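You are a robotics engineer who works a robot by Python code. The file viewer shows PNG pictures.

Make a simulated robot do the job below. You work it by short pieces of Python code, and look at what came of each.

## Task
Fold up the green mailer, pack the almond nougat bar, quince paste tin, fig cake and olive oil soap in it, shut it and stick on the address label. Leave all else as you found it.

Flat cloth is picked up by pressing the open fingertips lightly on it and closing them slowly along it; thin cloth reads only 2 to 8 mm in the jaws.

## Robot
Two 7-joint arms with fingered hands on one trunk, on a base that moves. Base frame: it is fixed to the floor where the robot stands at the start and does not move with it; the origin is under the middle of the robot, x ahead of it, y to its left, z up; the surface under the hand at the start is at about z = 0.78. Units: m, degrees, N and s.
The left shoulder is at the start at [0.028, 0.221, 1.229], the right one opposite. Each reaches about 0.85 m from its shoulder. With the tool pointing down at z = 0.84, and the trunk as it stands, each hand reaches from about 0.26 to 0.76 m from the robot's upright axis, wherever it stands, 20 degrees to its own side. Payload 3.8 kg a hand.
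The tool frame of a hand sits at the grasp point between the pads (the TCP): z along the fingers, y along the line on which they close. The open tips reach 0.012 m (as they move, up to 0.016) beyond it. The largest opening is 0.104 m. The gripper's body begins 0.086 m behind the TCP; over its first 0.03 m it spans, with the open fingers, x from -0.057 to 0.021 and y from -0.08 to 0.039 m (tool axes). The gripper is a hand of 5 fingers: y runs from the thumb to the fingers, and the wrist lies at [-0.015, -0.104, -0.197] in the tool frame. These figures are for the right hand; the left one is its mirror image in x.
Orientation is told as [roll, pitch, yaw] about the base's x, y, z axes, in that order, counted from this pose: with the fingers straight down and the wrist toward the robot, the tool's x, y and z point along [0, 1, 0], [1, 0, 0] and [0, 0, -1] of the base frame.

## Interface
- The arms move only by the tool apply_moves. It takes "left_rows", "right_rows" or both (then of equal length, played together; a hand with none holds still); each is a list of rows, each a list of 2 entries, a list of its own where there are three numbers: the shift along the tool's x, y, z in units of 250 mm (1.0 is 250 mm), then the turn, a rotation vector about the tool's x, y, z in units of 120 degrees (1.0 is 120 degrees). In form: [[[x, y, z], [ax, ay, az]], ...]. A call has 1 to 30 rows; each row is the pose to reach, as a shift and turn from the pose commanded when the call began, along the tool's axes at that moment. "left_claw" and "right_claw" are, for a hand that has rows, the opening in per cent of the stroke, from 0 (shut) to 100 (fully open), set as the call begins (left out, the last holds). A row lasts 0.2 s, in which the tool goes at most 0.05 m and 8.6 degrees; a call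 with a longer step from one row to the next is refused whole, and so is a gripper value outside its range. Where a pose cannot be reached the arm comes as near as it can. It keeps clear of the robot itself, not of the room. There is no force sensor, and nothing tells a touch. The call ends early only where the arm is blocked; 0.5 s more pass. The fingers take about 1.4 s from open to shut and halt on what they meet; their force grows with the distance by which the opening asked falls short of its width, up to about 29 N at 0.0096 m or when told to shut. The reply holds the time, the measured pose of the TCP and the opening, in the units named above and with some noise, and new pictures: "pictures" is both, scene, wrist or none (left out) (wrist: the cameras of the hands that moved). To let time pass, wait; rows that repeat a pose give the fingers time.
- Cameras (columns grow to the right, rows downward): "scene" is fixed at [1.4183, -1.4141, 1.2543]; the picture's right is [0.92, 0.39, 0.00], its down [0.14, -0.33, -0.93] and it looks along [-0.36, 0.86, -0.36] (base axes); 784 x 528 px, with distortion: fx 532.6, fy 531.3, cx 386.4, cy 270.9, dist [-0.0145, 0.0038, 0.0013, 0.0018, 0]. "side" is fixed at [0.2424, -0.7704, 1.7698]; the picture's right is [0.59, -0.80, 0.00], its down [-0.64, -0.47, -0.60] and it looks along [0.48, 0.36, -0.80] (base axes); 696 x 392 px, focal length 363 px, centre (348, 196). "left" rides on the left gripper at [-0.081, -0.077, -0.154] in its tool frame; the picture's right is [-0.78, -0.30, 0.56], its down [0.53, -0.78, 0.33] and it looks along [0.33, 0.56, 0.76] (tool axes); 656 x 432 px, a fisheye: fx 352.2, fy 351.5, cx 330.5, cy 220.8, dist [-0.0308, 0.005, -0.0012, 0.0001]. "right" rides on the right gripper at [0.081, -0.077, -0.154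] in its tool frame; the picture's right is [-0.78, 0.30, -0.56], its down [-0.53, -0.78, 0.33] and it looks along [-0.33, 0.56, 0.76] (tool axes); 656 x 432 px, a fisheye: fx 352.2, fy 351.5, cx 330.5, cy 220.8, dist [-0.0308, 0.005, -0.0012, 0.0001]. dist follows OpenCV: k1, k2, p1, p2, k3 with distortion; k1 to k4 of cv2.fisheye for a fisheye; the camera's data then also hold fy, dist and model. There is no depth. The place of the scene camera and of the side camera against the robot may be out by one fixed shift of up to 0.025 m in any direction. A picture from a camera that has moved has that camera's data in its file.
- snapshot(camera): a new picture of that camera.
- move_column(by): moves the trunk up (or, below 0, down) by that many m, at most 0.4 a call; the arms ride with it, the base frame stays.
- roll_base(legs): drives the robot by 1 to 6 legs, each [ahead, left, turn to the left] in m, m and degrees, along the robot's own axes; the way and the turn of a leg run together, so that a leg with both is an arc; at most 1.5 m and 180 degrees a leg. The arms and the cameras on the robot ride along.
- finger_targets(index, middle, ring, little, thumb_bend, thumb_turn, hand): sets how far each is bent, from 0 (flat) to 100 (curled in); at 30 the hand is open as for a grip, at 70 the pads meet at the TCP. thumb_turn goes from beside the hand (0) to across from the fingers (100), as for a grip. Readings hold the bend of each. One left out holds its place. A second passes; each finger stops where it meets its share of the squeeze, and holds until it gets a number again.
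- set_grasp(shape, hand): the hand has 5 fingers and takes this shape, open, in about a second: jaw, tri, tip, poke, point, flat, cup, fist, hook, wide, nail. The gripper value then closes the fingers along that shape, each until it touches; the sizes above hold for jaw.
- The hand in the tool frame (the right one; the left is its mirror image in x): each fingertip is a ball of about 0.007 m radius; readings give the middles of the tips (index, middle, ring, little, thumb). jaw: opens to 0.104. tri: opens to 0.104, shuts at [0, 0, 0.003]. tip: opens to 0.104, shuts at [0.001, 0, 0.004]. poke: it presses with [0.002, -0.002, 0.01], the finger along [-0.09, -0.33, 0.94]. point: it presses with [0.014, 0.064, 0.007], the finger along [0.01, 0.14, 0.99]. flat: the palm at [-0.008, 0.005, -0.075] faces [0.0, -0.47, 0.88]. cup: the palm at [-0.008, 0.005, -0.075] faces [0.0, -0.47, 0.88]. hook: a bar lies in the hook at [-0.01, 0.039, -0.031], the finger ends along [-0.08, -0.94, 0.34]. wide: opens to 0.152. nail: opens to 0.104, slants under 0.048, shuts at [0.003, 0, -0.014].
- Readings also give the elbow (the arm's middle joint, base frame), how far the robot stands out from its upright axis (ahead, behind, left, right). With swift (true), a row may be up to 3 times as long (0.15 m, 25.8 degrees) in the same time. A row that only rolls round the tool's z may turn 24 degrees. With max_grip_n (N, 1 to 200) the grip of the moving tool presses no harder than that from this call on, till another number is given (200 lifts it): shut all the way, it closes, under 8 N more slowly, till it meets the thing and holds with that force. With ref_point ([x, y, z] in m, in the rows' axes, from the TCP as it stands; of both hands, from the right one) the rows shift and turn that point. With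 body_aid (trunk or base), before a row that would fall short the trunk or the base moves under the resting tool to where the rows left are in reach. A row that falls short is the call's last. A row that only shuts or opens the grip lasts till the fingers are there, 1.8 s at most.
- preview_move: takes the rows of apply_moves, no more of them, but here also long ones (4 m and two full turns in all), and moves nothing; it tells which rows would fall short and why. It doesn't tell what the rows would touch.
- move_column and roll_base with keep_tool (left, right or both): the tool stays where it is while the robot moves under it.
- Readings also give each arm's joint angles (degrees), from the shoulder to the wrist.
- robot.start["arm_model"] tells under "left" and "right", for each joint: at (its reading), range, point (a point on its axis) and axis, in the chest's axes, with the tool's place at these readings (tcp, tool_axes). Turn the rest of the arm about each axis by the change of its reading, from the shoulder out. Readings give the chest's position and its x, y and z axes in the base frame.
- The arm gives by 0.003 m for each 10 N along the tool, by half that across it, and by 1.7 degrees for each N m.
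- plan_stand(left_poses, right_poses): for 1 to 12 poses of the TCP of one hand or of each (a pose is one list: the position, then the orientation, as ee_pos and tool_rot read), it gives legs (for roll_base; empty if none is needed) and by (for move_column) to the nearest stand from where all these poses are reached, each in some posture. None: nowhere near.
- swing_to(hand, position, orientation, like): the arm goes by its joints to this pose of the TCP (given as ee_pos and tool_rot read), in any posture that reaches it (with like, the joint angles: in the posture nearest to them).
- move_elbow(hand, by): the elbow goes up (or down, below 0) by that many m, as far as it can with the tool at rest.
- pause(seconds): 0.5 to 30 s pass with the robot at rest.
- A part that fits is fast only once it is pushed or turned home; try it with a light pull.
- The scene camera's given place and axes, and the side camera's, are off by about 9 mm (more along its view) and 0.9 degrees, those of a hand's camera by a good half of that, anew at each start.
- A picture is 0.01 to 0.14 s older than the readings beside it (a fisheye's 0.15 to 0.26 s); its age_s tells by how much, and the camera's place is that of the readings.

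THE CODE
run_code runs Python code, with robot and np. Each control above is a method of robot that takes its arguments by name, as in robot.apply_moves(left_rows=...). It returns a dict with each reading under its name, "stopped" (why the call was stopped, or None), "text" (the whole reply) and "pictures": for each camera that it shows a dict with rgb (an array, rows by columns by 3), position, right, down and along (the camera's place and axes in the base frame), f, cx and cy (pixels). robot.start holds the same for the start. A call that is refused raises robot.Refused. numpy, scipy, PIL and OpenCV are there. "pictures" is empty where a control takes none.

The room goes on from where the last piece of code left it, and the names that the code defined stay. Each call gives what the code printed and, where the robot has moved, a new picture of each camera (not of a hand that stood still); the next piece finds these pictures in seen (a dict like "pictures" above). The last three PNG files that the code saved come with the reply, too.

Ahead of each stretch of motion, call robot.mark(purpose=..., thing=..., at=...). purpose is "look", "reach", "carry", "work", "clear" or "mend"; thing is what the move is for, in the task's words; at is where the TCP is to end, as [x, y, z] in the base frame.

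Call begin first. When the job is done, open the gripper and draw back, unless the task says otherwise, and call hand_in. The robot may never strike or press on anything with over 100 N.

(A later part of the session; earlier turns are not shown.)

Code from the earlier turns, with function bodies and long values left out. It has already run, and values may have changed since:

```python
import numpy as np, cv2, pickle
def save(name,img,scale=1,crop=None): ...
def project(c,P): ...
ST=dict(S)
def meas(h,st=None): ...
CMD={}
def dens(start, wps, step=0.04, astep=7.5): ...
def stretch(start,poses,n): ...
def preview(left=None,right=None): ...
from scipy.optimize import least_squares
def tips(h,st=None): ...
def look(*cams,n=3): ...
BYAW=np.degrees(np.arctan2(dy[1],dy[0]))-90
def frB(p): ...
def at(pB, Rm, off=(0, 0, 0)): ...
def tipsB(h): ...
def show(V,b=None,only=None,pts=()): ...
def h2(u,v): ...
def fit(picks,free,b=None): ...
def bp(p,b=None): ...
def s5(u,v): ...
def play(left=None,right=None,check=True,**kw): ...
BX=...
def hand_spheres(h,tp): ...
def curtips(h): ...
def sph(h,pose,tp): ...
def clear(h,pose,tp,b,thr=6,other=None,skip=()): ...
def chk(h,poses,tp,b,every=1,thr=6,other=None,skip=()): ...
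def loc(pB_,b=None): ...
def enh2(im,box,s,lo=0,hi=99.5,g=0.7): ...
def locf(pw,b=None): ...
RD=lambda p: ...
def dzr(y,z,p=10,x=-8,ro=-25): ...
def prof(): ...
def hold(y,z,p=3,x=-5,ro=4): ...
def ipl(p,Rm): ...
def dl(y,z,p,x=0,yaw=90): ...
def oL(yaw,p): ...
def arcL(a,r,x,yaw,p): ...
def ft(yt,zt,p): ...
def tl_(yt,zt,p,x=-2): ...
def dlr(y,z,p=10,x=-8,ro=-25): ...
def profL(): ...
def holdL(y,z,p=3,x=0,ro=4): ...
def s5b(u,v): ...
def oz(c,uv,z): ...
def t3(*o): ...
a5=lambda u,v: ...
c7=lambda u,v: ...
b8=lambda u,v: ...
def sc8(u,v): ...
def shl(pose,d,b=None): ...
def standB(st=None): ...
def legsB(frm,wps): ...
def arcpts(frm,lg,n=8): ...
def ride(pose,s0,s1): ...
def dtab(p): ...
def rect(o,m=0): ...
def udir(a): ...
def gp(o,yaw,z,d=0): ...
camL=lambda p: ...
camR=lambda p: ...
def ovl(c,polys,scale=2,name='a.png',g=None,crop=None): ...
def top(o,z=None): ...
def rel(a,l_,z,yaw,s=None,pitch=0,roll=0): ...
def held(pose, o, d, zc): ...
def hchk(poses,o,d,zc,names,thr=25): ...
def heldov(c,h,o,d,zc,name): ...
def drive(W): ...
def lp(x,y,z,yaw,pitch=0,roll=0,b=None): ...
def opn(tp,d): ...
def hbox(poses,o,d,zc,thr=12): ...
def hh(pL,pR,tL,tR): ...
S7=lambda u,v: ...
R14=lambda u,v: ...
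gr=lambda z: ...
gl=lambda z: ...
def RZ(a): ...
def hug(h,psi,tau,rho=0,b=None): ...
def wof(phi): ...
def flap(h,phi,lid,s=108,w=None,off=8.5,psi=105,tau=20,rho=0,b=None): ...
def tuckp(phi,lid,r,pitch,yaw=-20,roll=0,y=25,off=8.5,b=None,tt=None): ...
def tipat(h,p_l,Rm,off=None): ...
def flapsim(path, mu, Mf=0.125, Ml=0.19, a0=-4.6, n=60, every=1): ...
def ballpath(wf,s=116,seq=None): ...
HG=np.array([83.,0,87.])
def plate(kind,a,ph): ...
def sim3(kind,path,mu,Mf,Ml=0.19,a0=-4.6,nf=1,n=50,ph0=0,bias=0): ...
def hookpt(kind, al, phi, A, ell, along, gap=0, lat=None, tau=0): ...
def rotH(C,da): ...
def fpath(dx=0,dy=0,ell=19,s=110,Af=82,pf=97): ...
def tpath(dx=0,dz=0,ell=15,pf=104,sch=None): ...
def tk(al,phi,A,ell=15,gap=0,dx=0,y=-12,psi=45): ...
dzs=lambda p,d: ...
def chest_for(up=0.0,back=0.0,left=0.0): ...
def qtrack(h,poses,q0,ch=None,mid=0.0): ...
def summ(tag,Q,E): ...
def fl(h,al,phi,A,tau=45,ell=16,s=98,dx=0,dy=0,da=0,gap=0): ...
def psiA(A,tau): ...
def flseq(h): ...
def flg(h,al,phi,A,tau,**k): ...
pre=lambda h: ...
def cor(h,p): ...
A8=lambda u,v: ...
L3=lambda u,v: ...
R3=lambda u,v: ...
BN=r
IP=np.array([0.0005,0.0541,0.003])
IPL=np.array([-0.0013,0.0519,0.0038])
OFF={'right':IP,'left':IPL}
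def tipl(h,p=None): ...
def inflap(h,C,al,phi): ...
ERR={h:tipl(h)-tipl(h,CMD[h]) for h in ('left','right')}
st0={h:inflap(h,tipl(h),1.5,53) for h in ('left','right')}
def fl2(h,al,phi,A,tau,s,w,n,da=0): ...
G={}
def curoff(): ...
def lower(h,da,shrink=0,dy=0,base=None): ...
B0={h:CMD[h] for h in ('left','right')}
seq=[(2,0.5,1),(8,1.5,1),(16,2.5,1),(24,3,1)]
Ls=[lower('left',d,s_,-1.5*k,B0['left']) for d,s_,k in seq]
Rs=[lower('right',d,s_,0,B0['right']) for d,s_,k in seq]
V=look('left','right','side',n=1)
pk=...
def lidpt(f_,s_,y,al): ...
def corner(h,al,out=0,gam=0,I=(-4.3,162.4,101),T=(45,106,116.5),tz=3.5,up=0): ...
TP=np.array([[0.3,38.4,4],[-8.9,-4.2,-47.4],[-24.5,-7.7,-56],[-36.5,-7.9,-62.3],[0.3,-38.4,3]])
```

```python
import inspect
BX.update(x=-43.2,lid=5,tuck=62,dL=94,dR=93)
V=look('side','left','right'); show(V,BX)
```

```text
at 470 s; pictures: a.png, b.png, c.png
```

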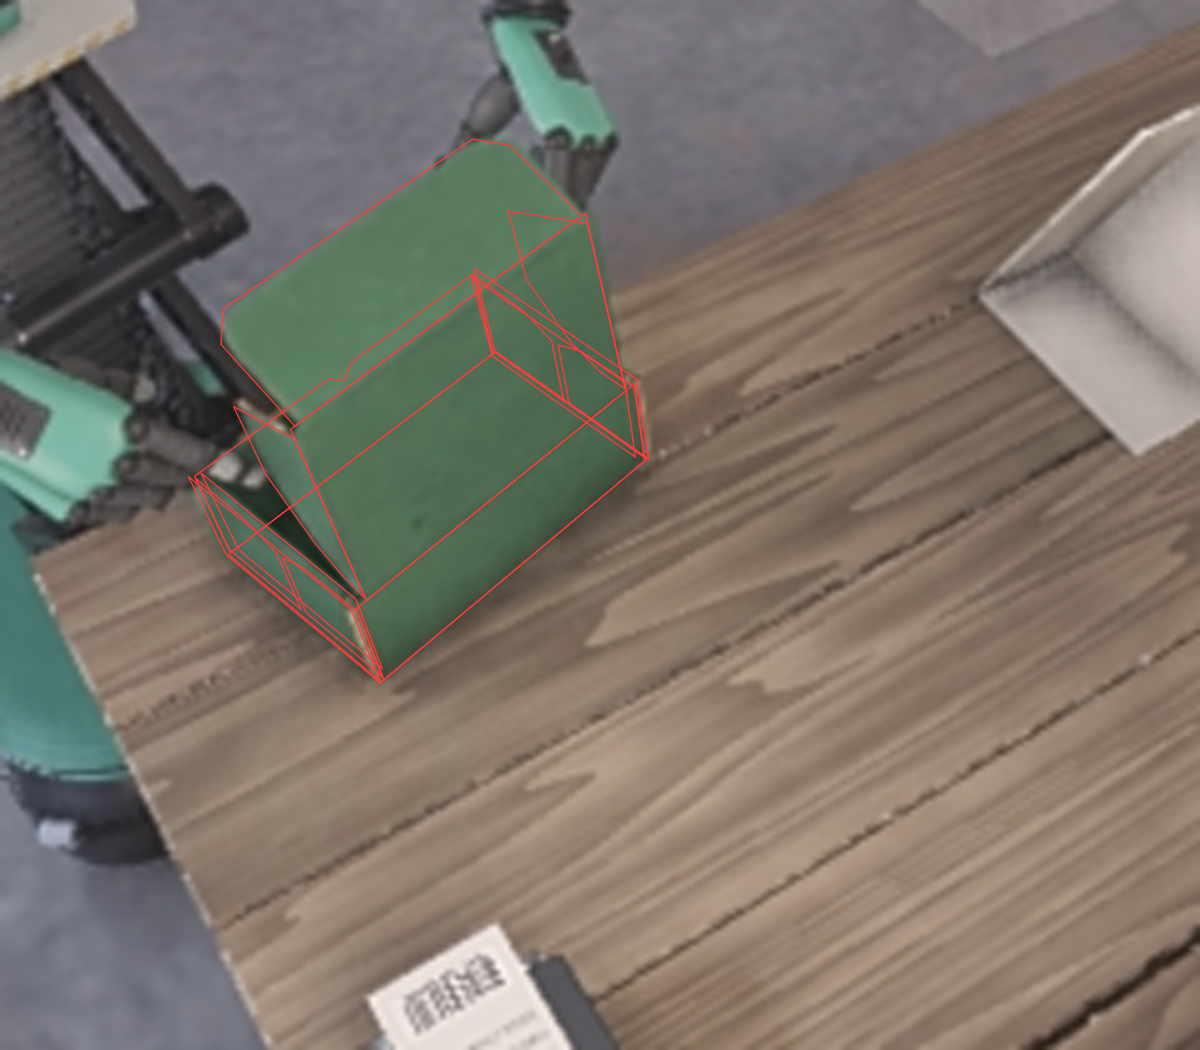

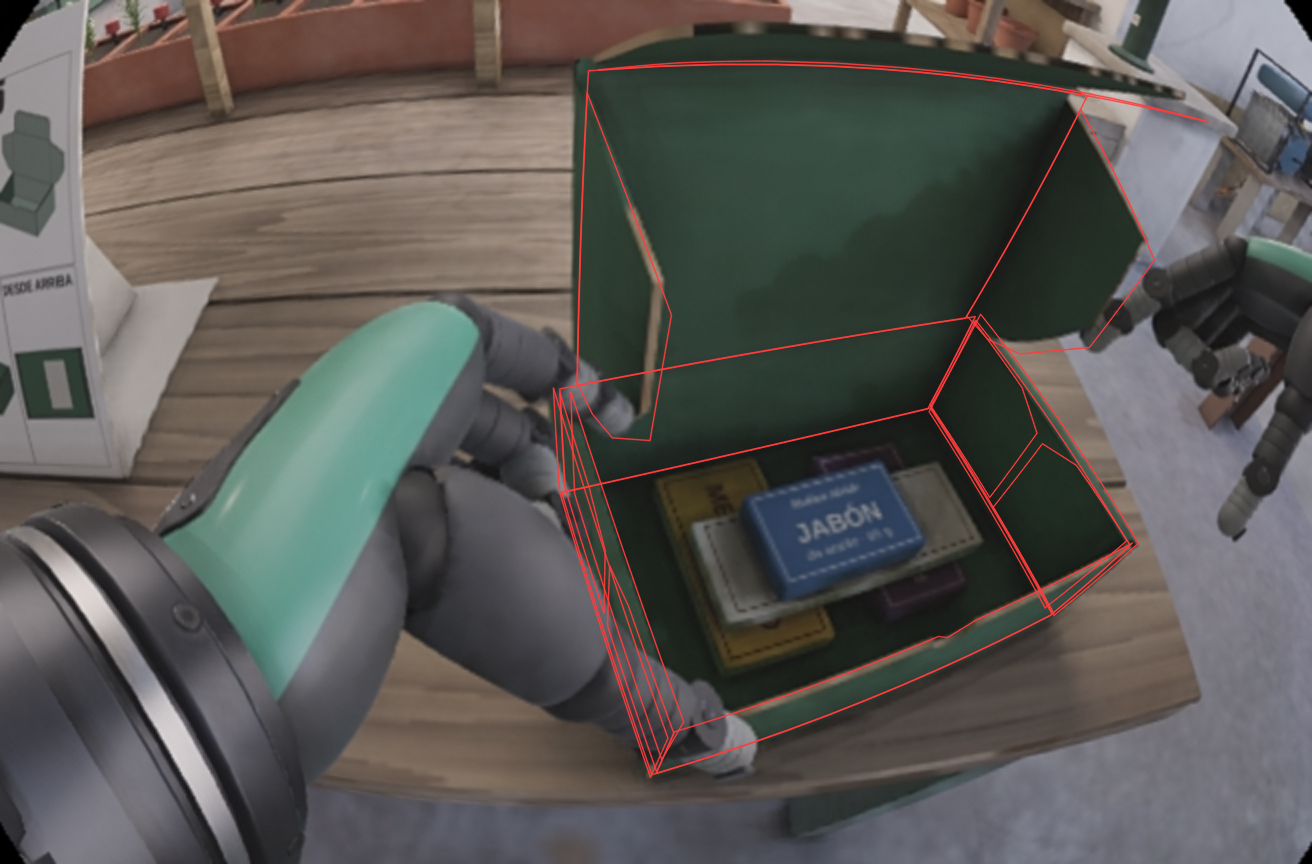

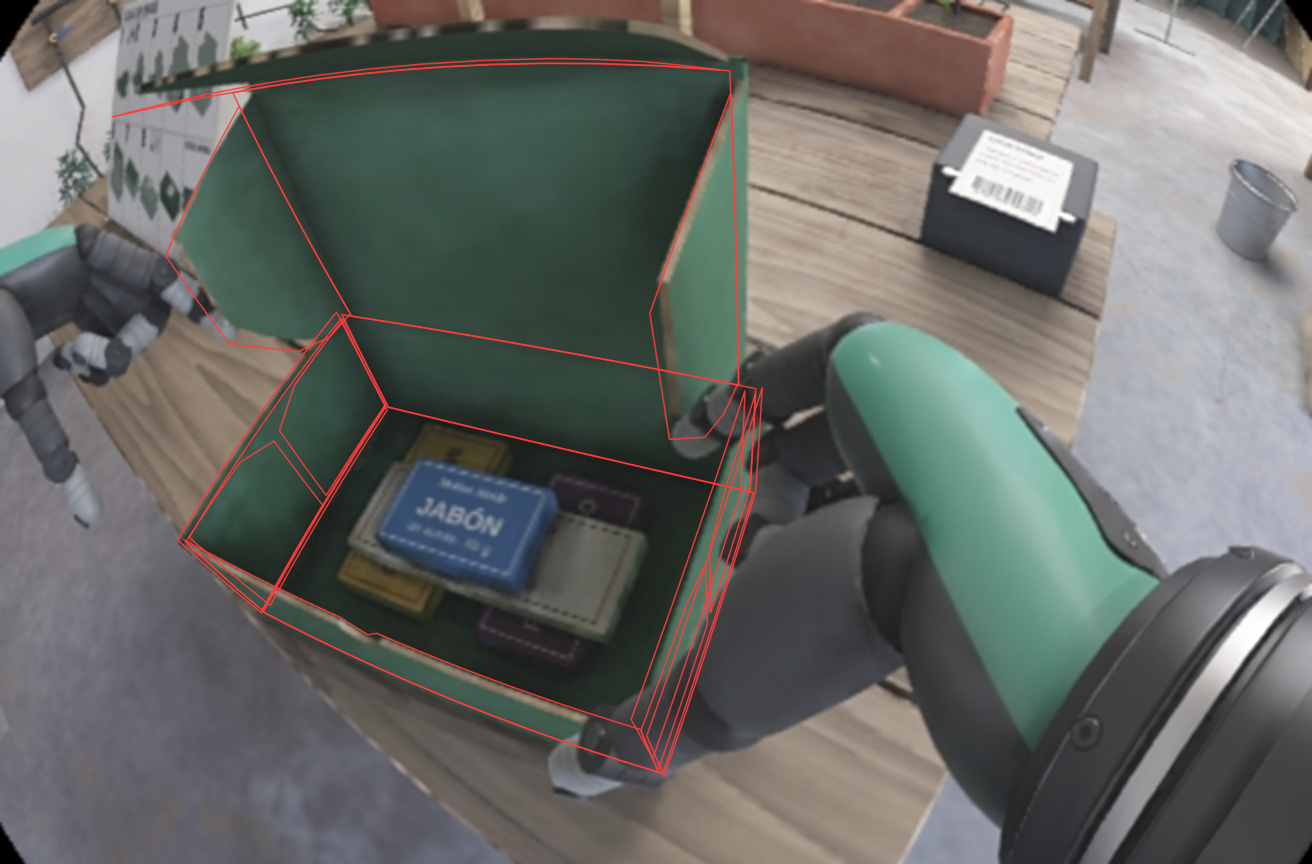

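```python
BX.update(lid=2.5)
print({h:np.round(ST[h+'_fingertips'],3).tolist() for h in('left','right')})
print(TP if 'TP' in globals() else None)
PP={}
for h,sg in(('left',1),('right',-1)):
    w=[shl(CMD[h],(5,sg*48,12)),corner(h,-2,50,15)[0]]
    PP[h]=dens(CMD[h],w,0.03,8.0); print(h,len(PP[h]),corner(h,-2,50,15)[1])
    print([np.round(locf(p[0])).tolist() for p in PP[h]])
print(preview(left=PP['left'],right=stretch(CMD['right'],PP['right'],len(PP['left'])) if len(PP['right'])!=len(PP['left']) else PP['right']))
```

```text
{'left': [[-0.002, 0.049, 0.006], [0.008, -0.004, -0.047], [0.025, -0.007, -0.055], [0.036, -0.008, -0.061], [0.0, -0.06, 0.001]], 'right': [[0.001, 0.05, 0.003], [-0.009, -0.004, -0.047], [-0.024, -0.008, -0.056], [-0.036, -0.008, -0.062], [0.0, -0.06, 0.002]]}
[[  0.3  38.4   4. ]
 [ -8.9  -4.2 -47.4]
 [-24.5  -7.7 -56. ]
 [-36.5  -7.9 -62.3]
 [  0.3 -38.4   3. ]]
left 9 76.49640514429423
[[-37.0, 144.0, 154.0], [-34.0, 168.0, 160.0], [-20.0, 167.0, 168.0], [-6.0, 166.0, 177.0], [8.0, 166.0, 185.0], [22.0, 165.0, 194.0], [36.0, 164.0, 202.0], [50.0, 163.0, 211.0], [65.0, 162.0, 219.0]]
right 9 76.49640514429423
[[-41.0, -143.0, 153.0], [-39.0, -167.0, 159.0], [-24.0, -166.0, 168.0], [-9.0, -165.0, 176.0], [5.0, -165.0, 185.0], [20.0, -164.0, 194.0], [35.0, -163.0, 202.0], [50.0, -163.0, 211.0], [65.0, -162.0, 219.0]]
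every row is in reach
left fingertips at the last pose, as now bent (base frame): [[0.832, -0.17, 1.034], [0.895, -0.142, 1.009], [0.907, -0.152, 0.998], [0.915, -0.16, 0.993], [0.86, -0.099, 0.958]]
right fingertips at the last pose, as now bent (base frame): [[0.537, -0.151, 1.033], [0.477, -0.117, 1.008], [0.463, -0.126, 0.999], [0.454, -0.133, 0.993], [0.516, -0.078, 0.958]]
at 472 s; pictures: scene, side
```

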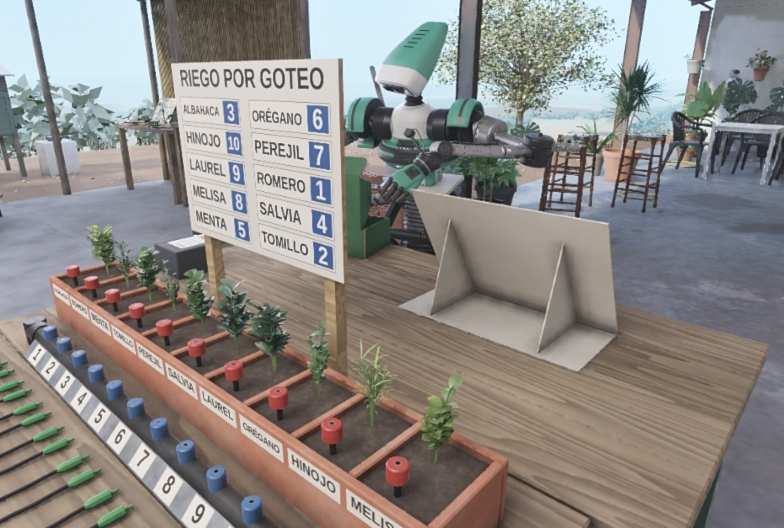

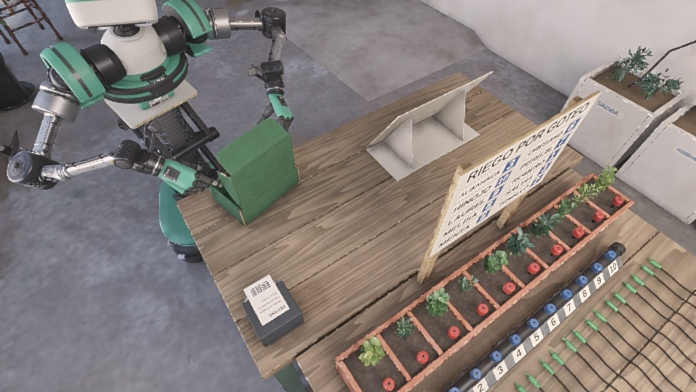

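```python
b2=dict(BX,dL=56,dR=56)
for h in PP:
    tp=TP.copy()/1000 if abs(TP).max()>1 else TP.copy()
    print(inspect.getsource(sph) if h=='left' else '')
```

```text
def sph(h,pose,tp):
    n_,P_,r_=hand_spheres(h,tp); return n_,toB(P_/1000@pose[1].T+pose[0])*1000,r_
at 472 s; pictures: none, as the robot has not moved
```

```python
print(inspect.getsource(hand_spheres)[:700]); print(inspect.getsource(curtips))
for h in PP:
    tp=TP.copy()
    print(curtips(h))
    chk(h,PP[h][1:],tp,b2,thr=5)
```

```text
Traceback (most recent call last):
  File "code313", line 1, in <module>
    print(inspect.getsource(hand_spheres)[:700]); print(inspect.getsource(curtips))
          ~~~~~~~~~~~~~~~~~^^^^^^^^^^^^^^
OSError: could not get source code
at 472 s; pictures: none, as the robot has not moved
```

```python
for h in PP:
    print(curtips(h))
    chk(h,PP[h][1:],TP.copy(),b2,thr=5)
```

```text
[[  1.5  49.1   5.7]
 [ -8.4  -4.  -46.8]
 [-24.9  -6.8 -55.2]
 [-35.9  -8.2 -60.6]
 [ -0.  -60.2   1.2]]
left 1 {'indexT/dL': 0, 'index2/dL': 4}
left 2 {'indexT/dL': 4}
[[  0.9  50.3   3.4]
 [ -8.9  -4.2 -47.4]
 [-24.5  -7.7 -56. ]
 [-36.5  -7.9 -62.3]
 [  0.3 -60.3   2.5]]
right 1 {'indexT/dR': -1, 'index2/dR': 3}
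right 2 {'indexT/dR': 1}
at 472 s; pictures: none, as the robot has not moved
```

```python
for h,sg in(('left',1),('right',-1)):
    w=[shl(CMD[h],(5,sg*52,12)),corner(h,-2,50,15)[0]]
    PP[h]=dens(CMD[h],w,0.03,8.0)
robot.mark(purpose='reach',thing='mailer lid corners',at=[float(v) for v in PP['right'][-1][0]])
r=play(left=PP['left'],right=PP['right'],lc=62,rc=62,pad='end',max_grip_n=14)
for h in PP: print(curtips(h)[[0,4]], ST.get(h+'_opening'))
V=look('side','left','right'); show(V,dict(BX,dL=58,dR=58))
```

```text
left t=475.9 pos [ 0.848  -0.1383  1.0001] err mm [ 0.4  0.5 -0.3] ang 0.2 w 0.0627 q [53.6, 39.2, -26.8, 69.1, 142.4, -54.3, -46.3]
right t=475.9 pos [ 0.5243 -0.1193  1.0006] err mm [0.3 1.1 0.2] ang 0.2 w 0.0663 q [55.1, 26.1, -13.8, 62.1, 124.2, -64.5, -40.9]
[[  0.3  39.1   3.4]
 [ -0.4 -39.6   2.6]] None
[[  0.3  40.2   3.5]
 [  0.2 -39.5   1.9]] None
at 476 s; pictures: scene, right, left, side, a.png, b.png, c.png
```

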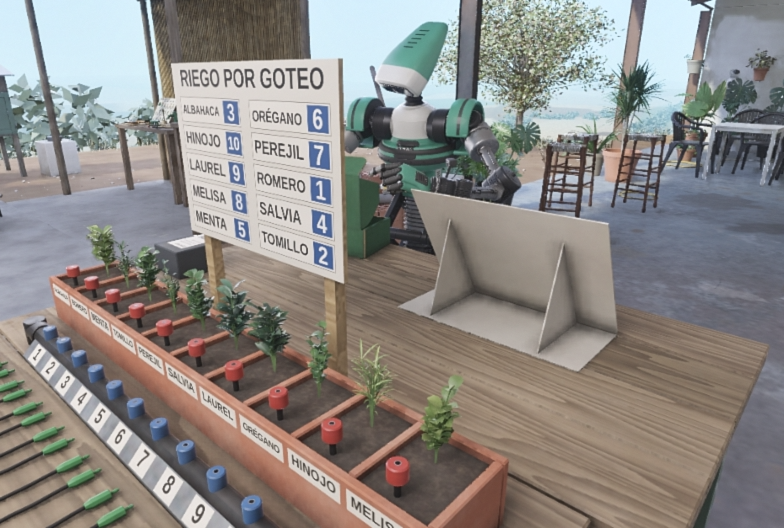

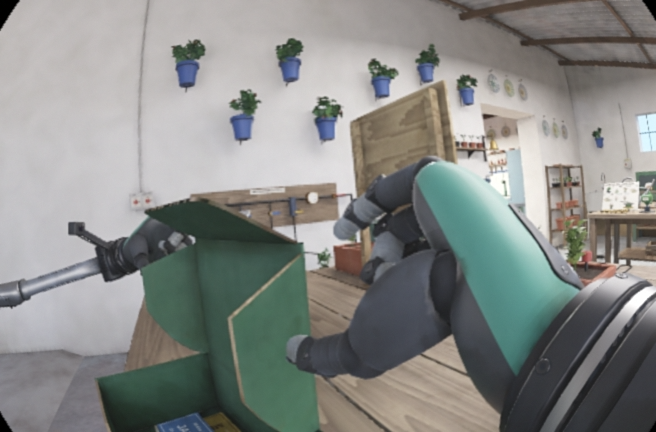

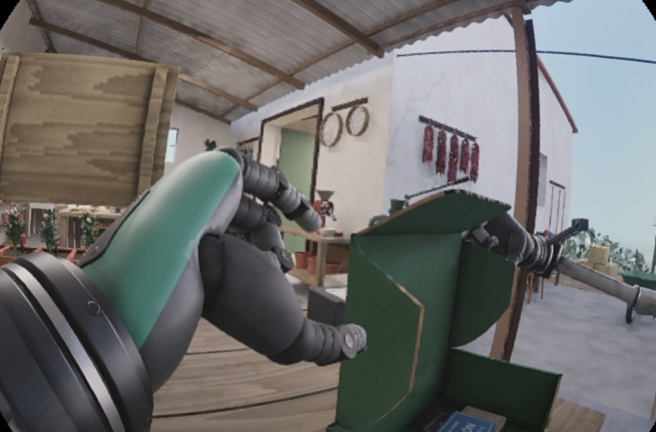

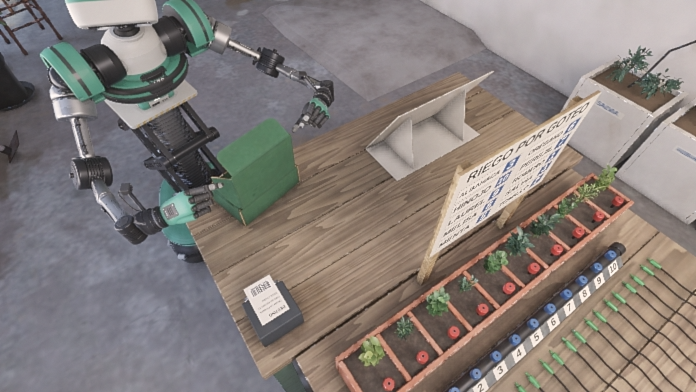

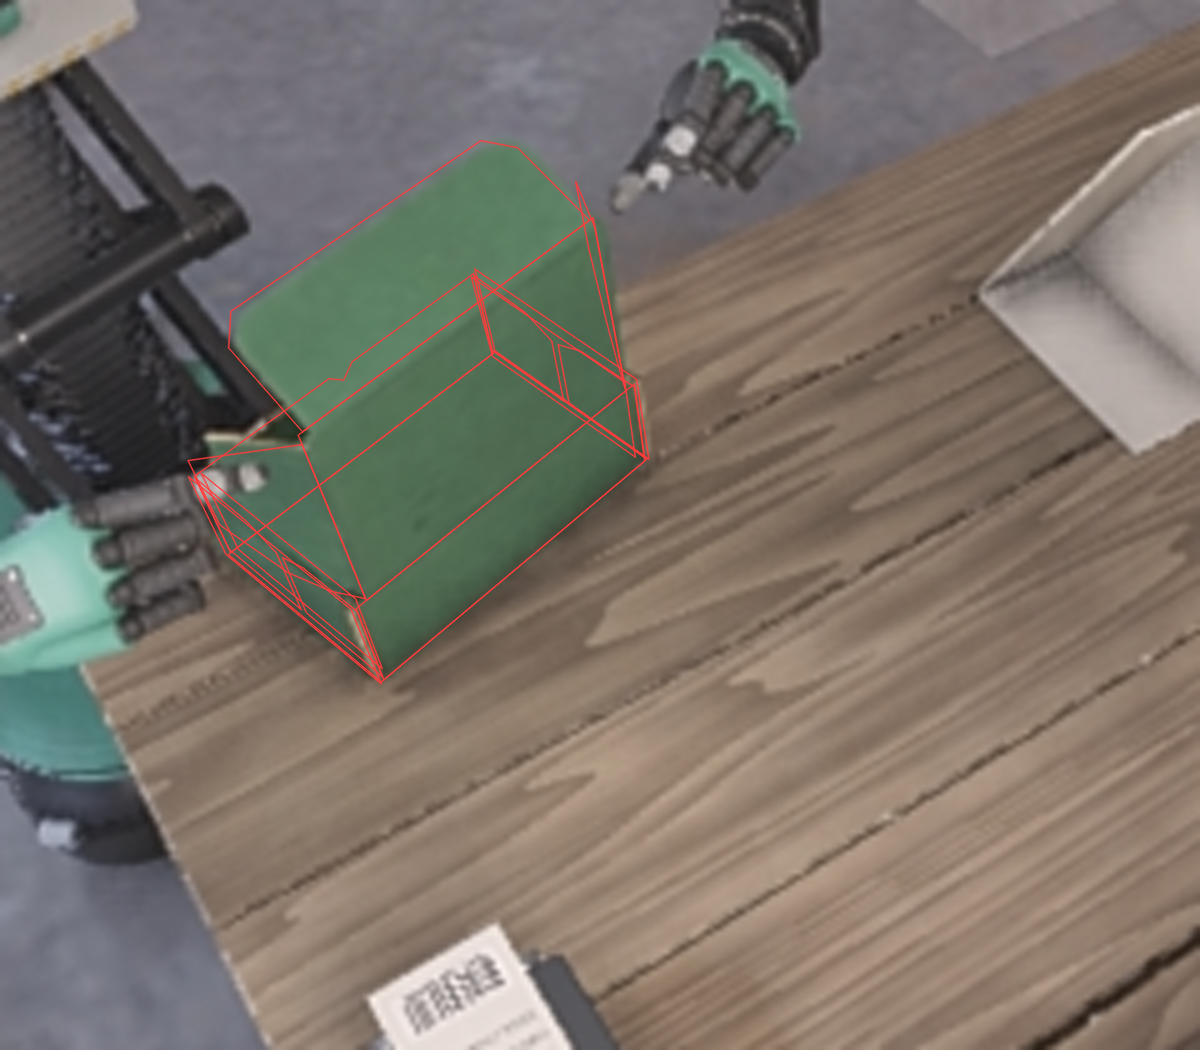

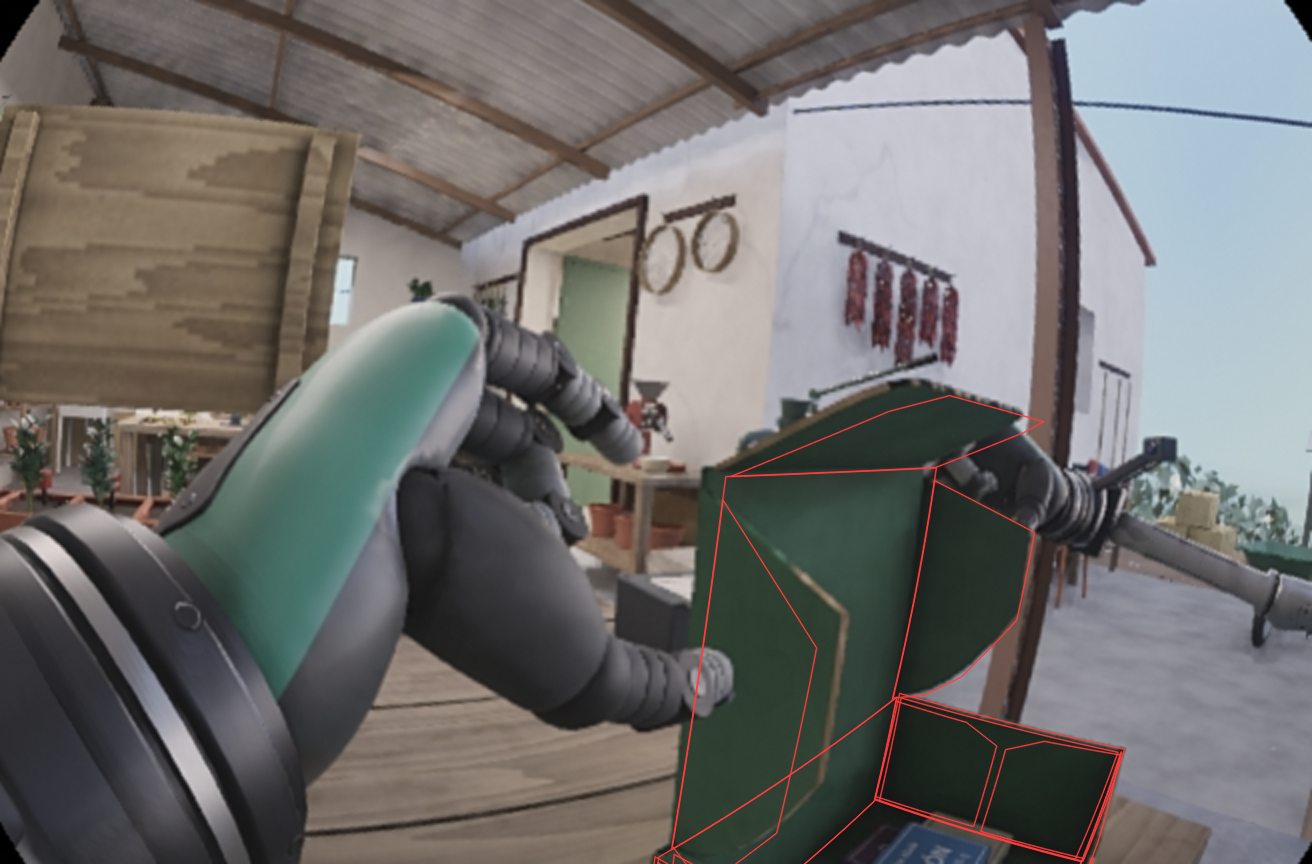

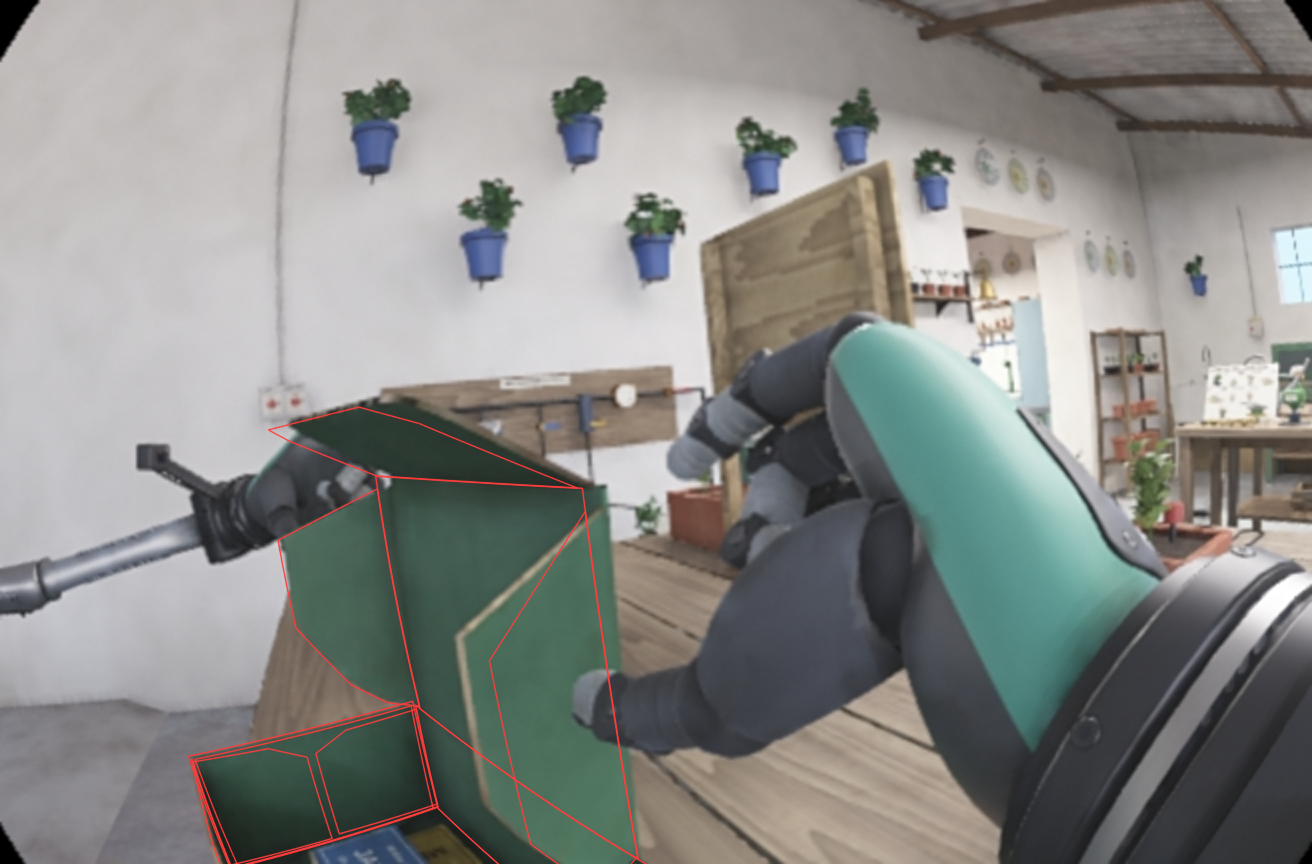

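```python
save('a.png',enh2(V['right']['rgb'],(210,180,340,310),8,10,200,0.8)); save('b.png',enh2(V['left']['rgb'],(320,175,450,305),8,5,160,0.8))
b=fit([(V['right'],(229.3,318.2),'dR',(284,-186)),(V['right'],(243.2,401.2),'dR',(225,-186)),(V['left'],(422.7,305.7),'dL',(284,186)),(V['left'],(412.2,392.2),'dL',(225,186)),
(V['right'],(139.2,270),'dL',(284,186)),(V['left'],(516.5,264.5),'dR',(284,-186))],['lid','dL','dR'],dict(BX,dL=70,dR=70))
```

```text
Traceback (most recent call last):
  File "code316", line 1, in <module>
    save('a.png',enh2(V['right']['rgb'],(210,180,340,310),8,10,200,0.8)); save('b.png',enh2(V['left']['rgb'],(320,175,450,305),8,5,160,0.8))
                 ~~~~^^^^^^^^^^^^^^^^^^^^^^^^^^^^^^^^^^^^^^^^^^^^^^^^^^
  File "code127", line 5, in enh2
    x=im.astype(float)[box[1]:box[3],box[0]:box[2]]; a=np.percentile(x,lo); x=(x-a)/(np.percentile(x,hi)-a); x=np.clip(x,0,1)**g*255
                                                                                     ~~~~~~~~~~~~~^^^^^^
ValueError: Percentiles must be in the range [0, 100]
at 476 s; pictures: none, as the robot has not moved
```

```python
save('a.png',enh2(V['right']['rgb'],(210,180,340,310),8,1,95,0.8)); save('b.png',enh2(V['left']['rgb'],(320,175,450,305),8,1,90,0.8))
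b=fit([(V['right'],(229.3,318.2),'dR',(284,-186)),(V['right'],(243.2,401.2),'dR',(225,-186)),(V['left'],(422.7,305.7),'dL',(284,186)),(V['left'],(412.2,392.2),'dL',(225,186)),
(V['right'],(139.2,270),'dL',(284,186)),(V['left'],(516.5,264.5),'dR',(284,-186))],['lid','dL','dR'],dict(BX,dL=70,dR=70))
```

```text
{'lid': -2.0, 'dL': 74.9, 'dR': 73.8} res [ 0.2 -5.7 -0.5  2.6  1.9  0.3 -0.3  5.6  2.1 -3.  -2.7 -1.6]
at 476 s; pictures: a.png, b.png
```

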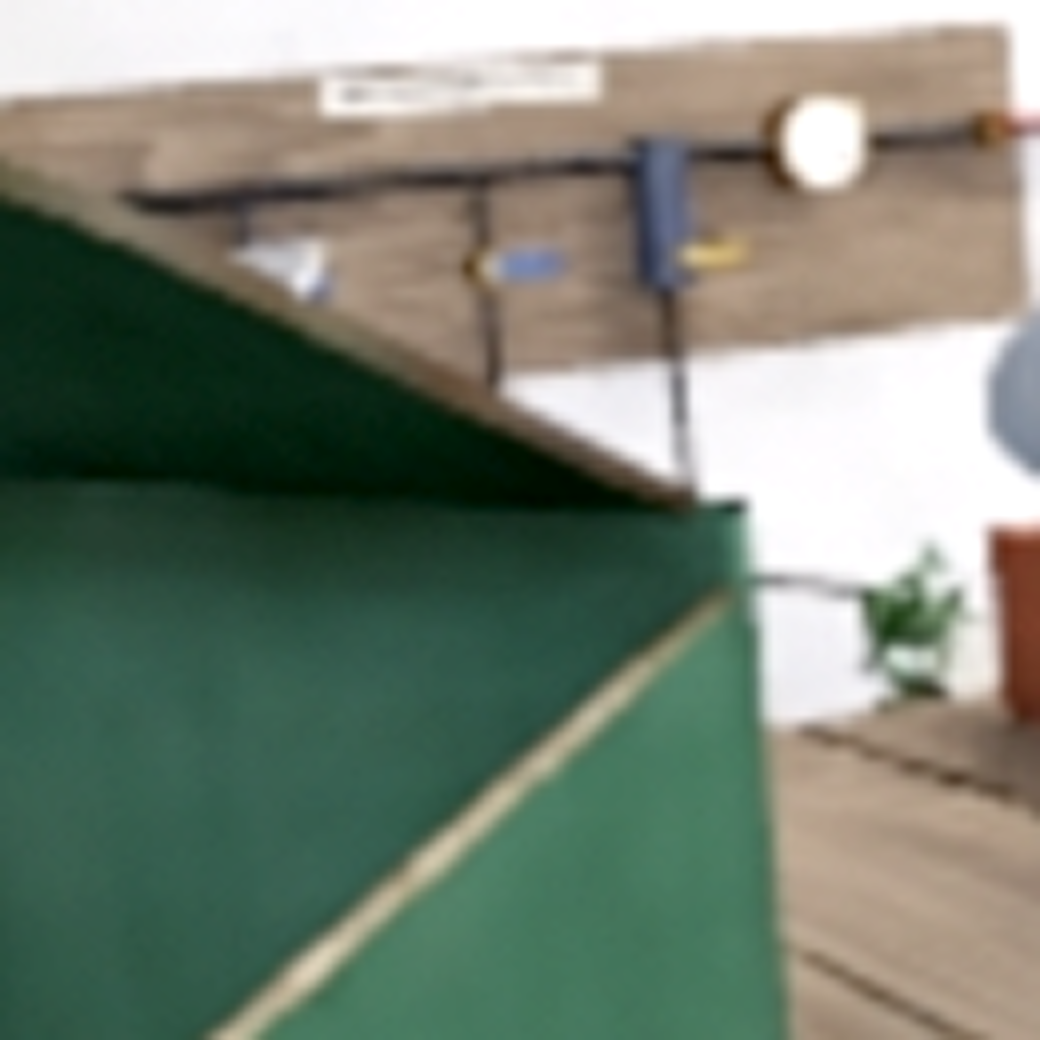

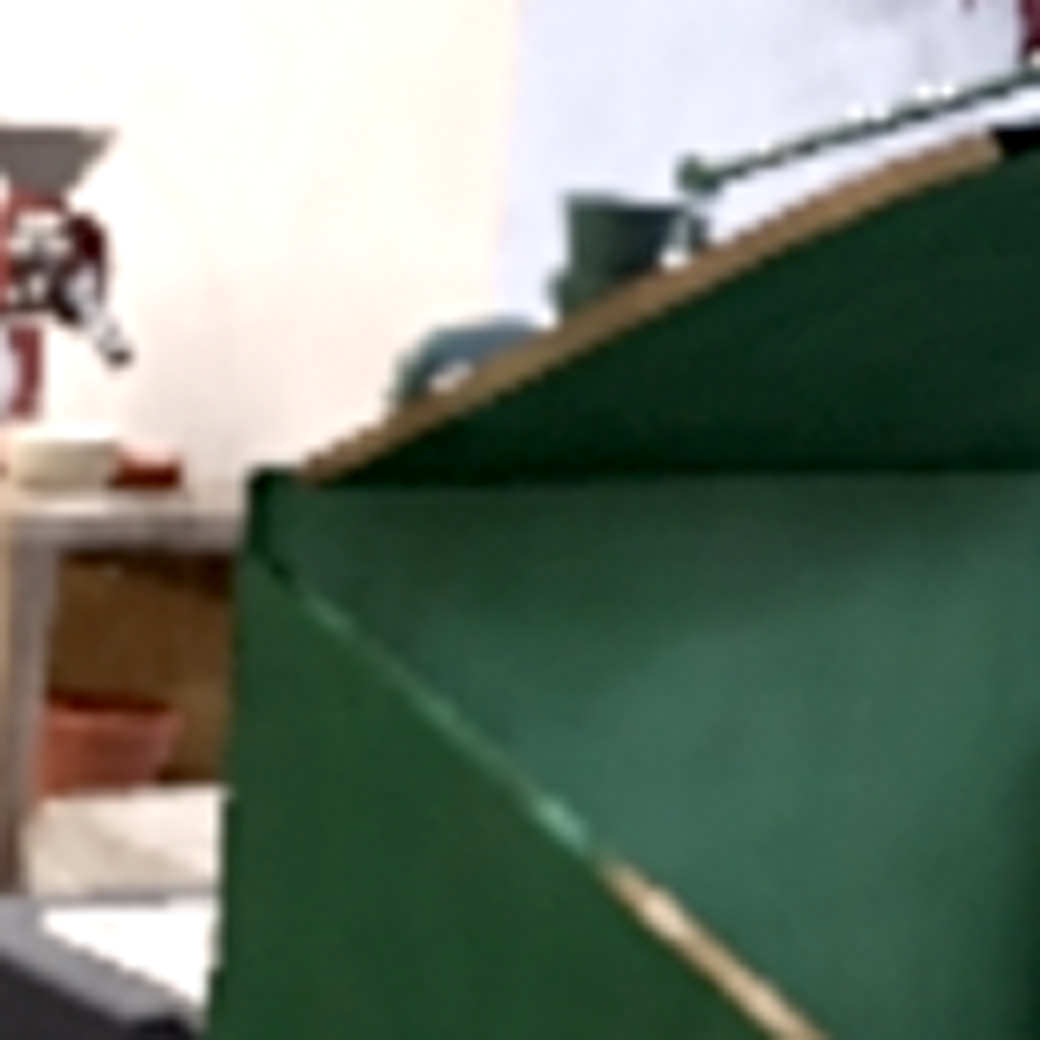

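```python
pk=[(V['right'],(302.4,242.5),'lid',(317,-112)),(V['left'],(351.3,233.5),'lid',(317,112)),
(V['right'],(229.3,318.2),'dR',(284,-186)),(V['right'],(243.2,401.2),'dR',(225,-186)),(V['left'],(422.7,305.7),'dL',(284,186)),(V['left'],(412.2,392.2),'dL',(225,186))]
b=fit(pk,['lid','dL','dR'],dict(BX,dL=70,dR=70))
b=fit(pk,['lid','dL','dR','y','z'],dict(BX,dL=70,dR=70))
# ray of each corner onto plane y=+-113.5 local
def rayl(c,uv):
    p0=np.array(locf(c['position']))
    from scipy.optimize import least_squares
    return p0
for h,uv,yy in(('right',(302.6,242.3),-113.5),('left',(351,233.3),113.5)):
    s_=least_squares(lambda x:np.ravel(project(V[h],frB(np.array(bp((x[0],yy,x[1])))/1000)))[:2]-np.array(uv),[80,240]); print(h,s_.x.round(1), 'tips',[np.round(locf(t),1).tolist() for t in np.array(tips(h))[[0,4]]])
print(lidpt(-4.3,162.4,101,-2),lidpt(0,155,101,-2),lidpt(0,155,101,0))
```

```text
{'lid': -1.9, 'dL': 74.7, 'dR': 73.5} res [ 2.1 -1.1 -2.6  2.2  0.1 -5.2 -0.3  3.1  2.   0.8 -0.4  6. ]
{'lid': -1.5, 'dL': 73.5, 'dR': 73.0, 'y': -63.7, 'z': 3.3} res [ 1.1 -2.7 -0.5  0.5 -0.2 -5.8  0.   3.1  2.4 -0.1 -0.7  5.5]
right [ 85.4 239.6] tips [[90.4, -150.3, 247.3], [36.9, -168.0, 190.9]]
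left [ 85.3 241.9] tips [[90.2, 151.2, 246.1], [37.9, 168.1, 189.8]]
[ 90.3651 101.     247.651 ] [ 85.8094 101.     240.4056] [ 80.4 101.  240.5]
at 476 s; pictures: none, as the robot has not moved
```

```python
BX.update(lid=-0.5,dL=74,dR=73.5)
for h in PP:
    w=[corner(h,-2,12,15,up=3)[0],corner(h,-2,-2,15,up=3)[0]]
    PP[h]=dens(CMD[h],w[:1],0.02)+dens(w[0],w[1:],0.007)
robot.mark(purpose='work',thing='mailer dust flaps',at=[float(v) for v in PP['right'][-1][0]])
r=play(left=PP['left'],right=PP['right'],pad='end')
def tl2():
    for h in('left','right'): print(h,[np.round(locf(t),1).tolist() for t in np.array(tips(h))[[0,4]]])
tl2()
V=look('side','left','right'); show(V,dict(BX,dL=95,dR=95))
```

```text
left t=477.3 pos [ 0.7965 -0.1359  1.0035] err mm [0.8 0.1 0.1] ang 0.2 w 0.0639 q [53.9, 35.5, -28.8, 73.1, 138.7, -48.1, -44.3]
right t=477.3 pos [ 0.5755 -0.1215  1.0046] err mm [-0.4  2.   1.2] ang 0.1 w 0.0672 q [53.8, 22.6, -16.0, 67.2, 120.8, -58.6, -38.6]
left [[90.7, 99.5, 249.5], [38.4, 116.6, 193.2]]
right [[89.7, -99.1, 251.3], [35.5, -115.9, 193.5]]
at 477 s; pictures: scene, right, left, side, a.png, b.png, c.png
```

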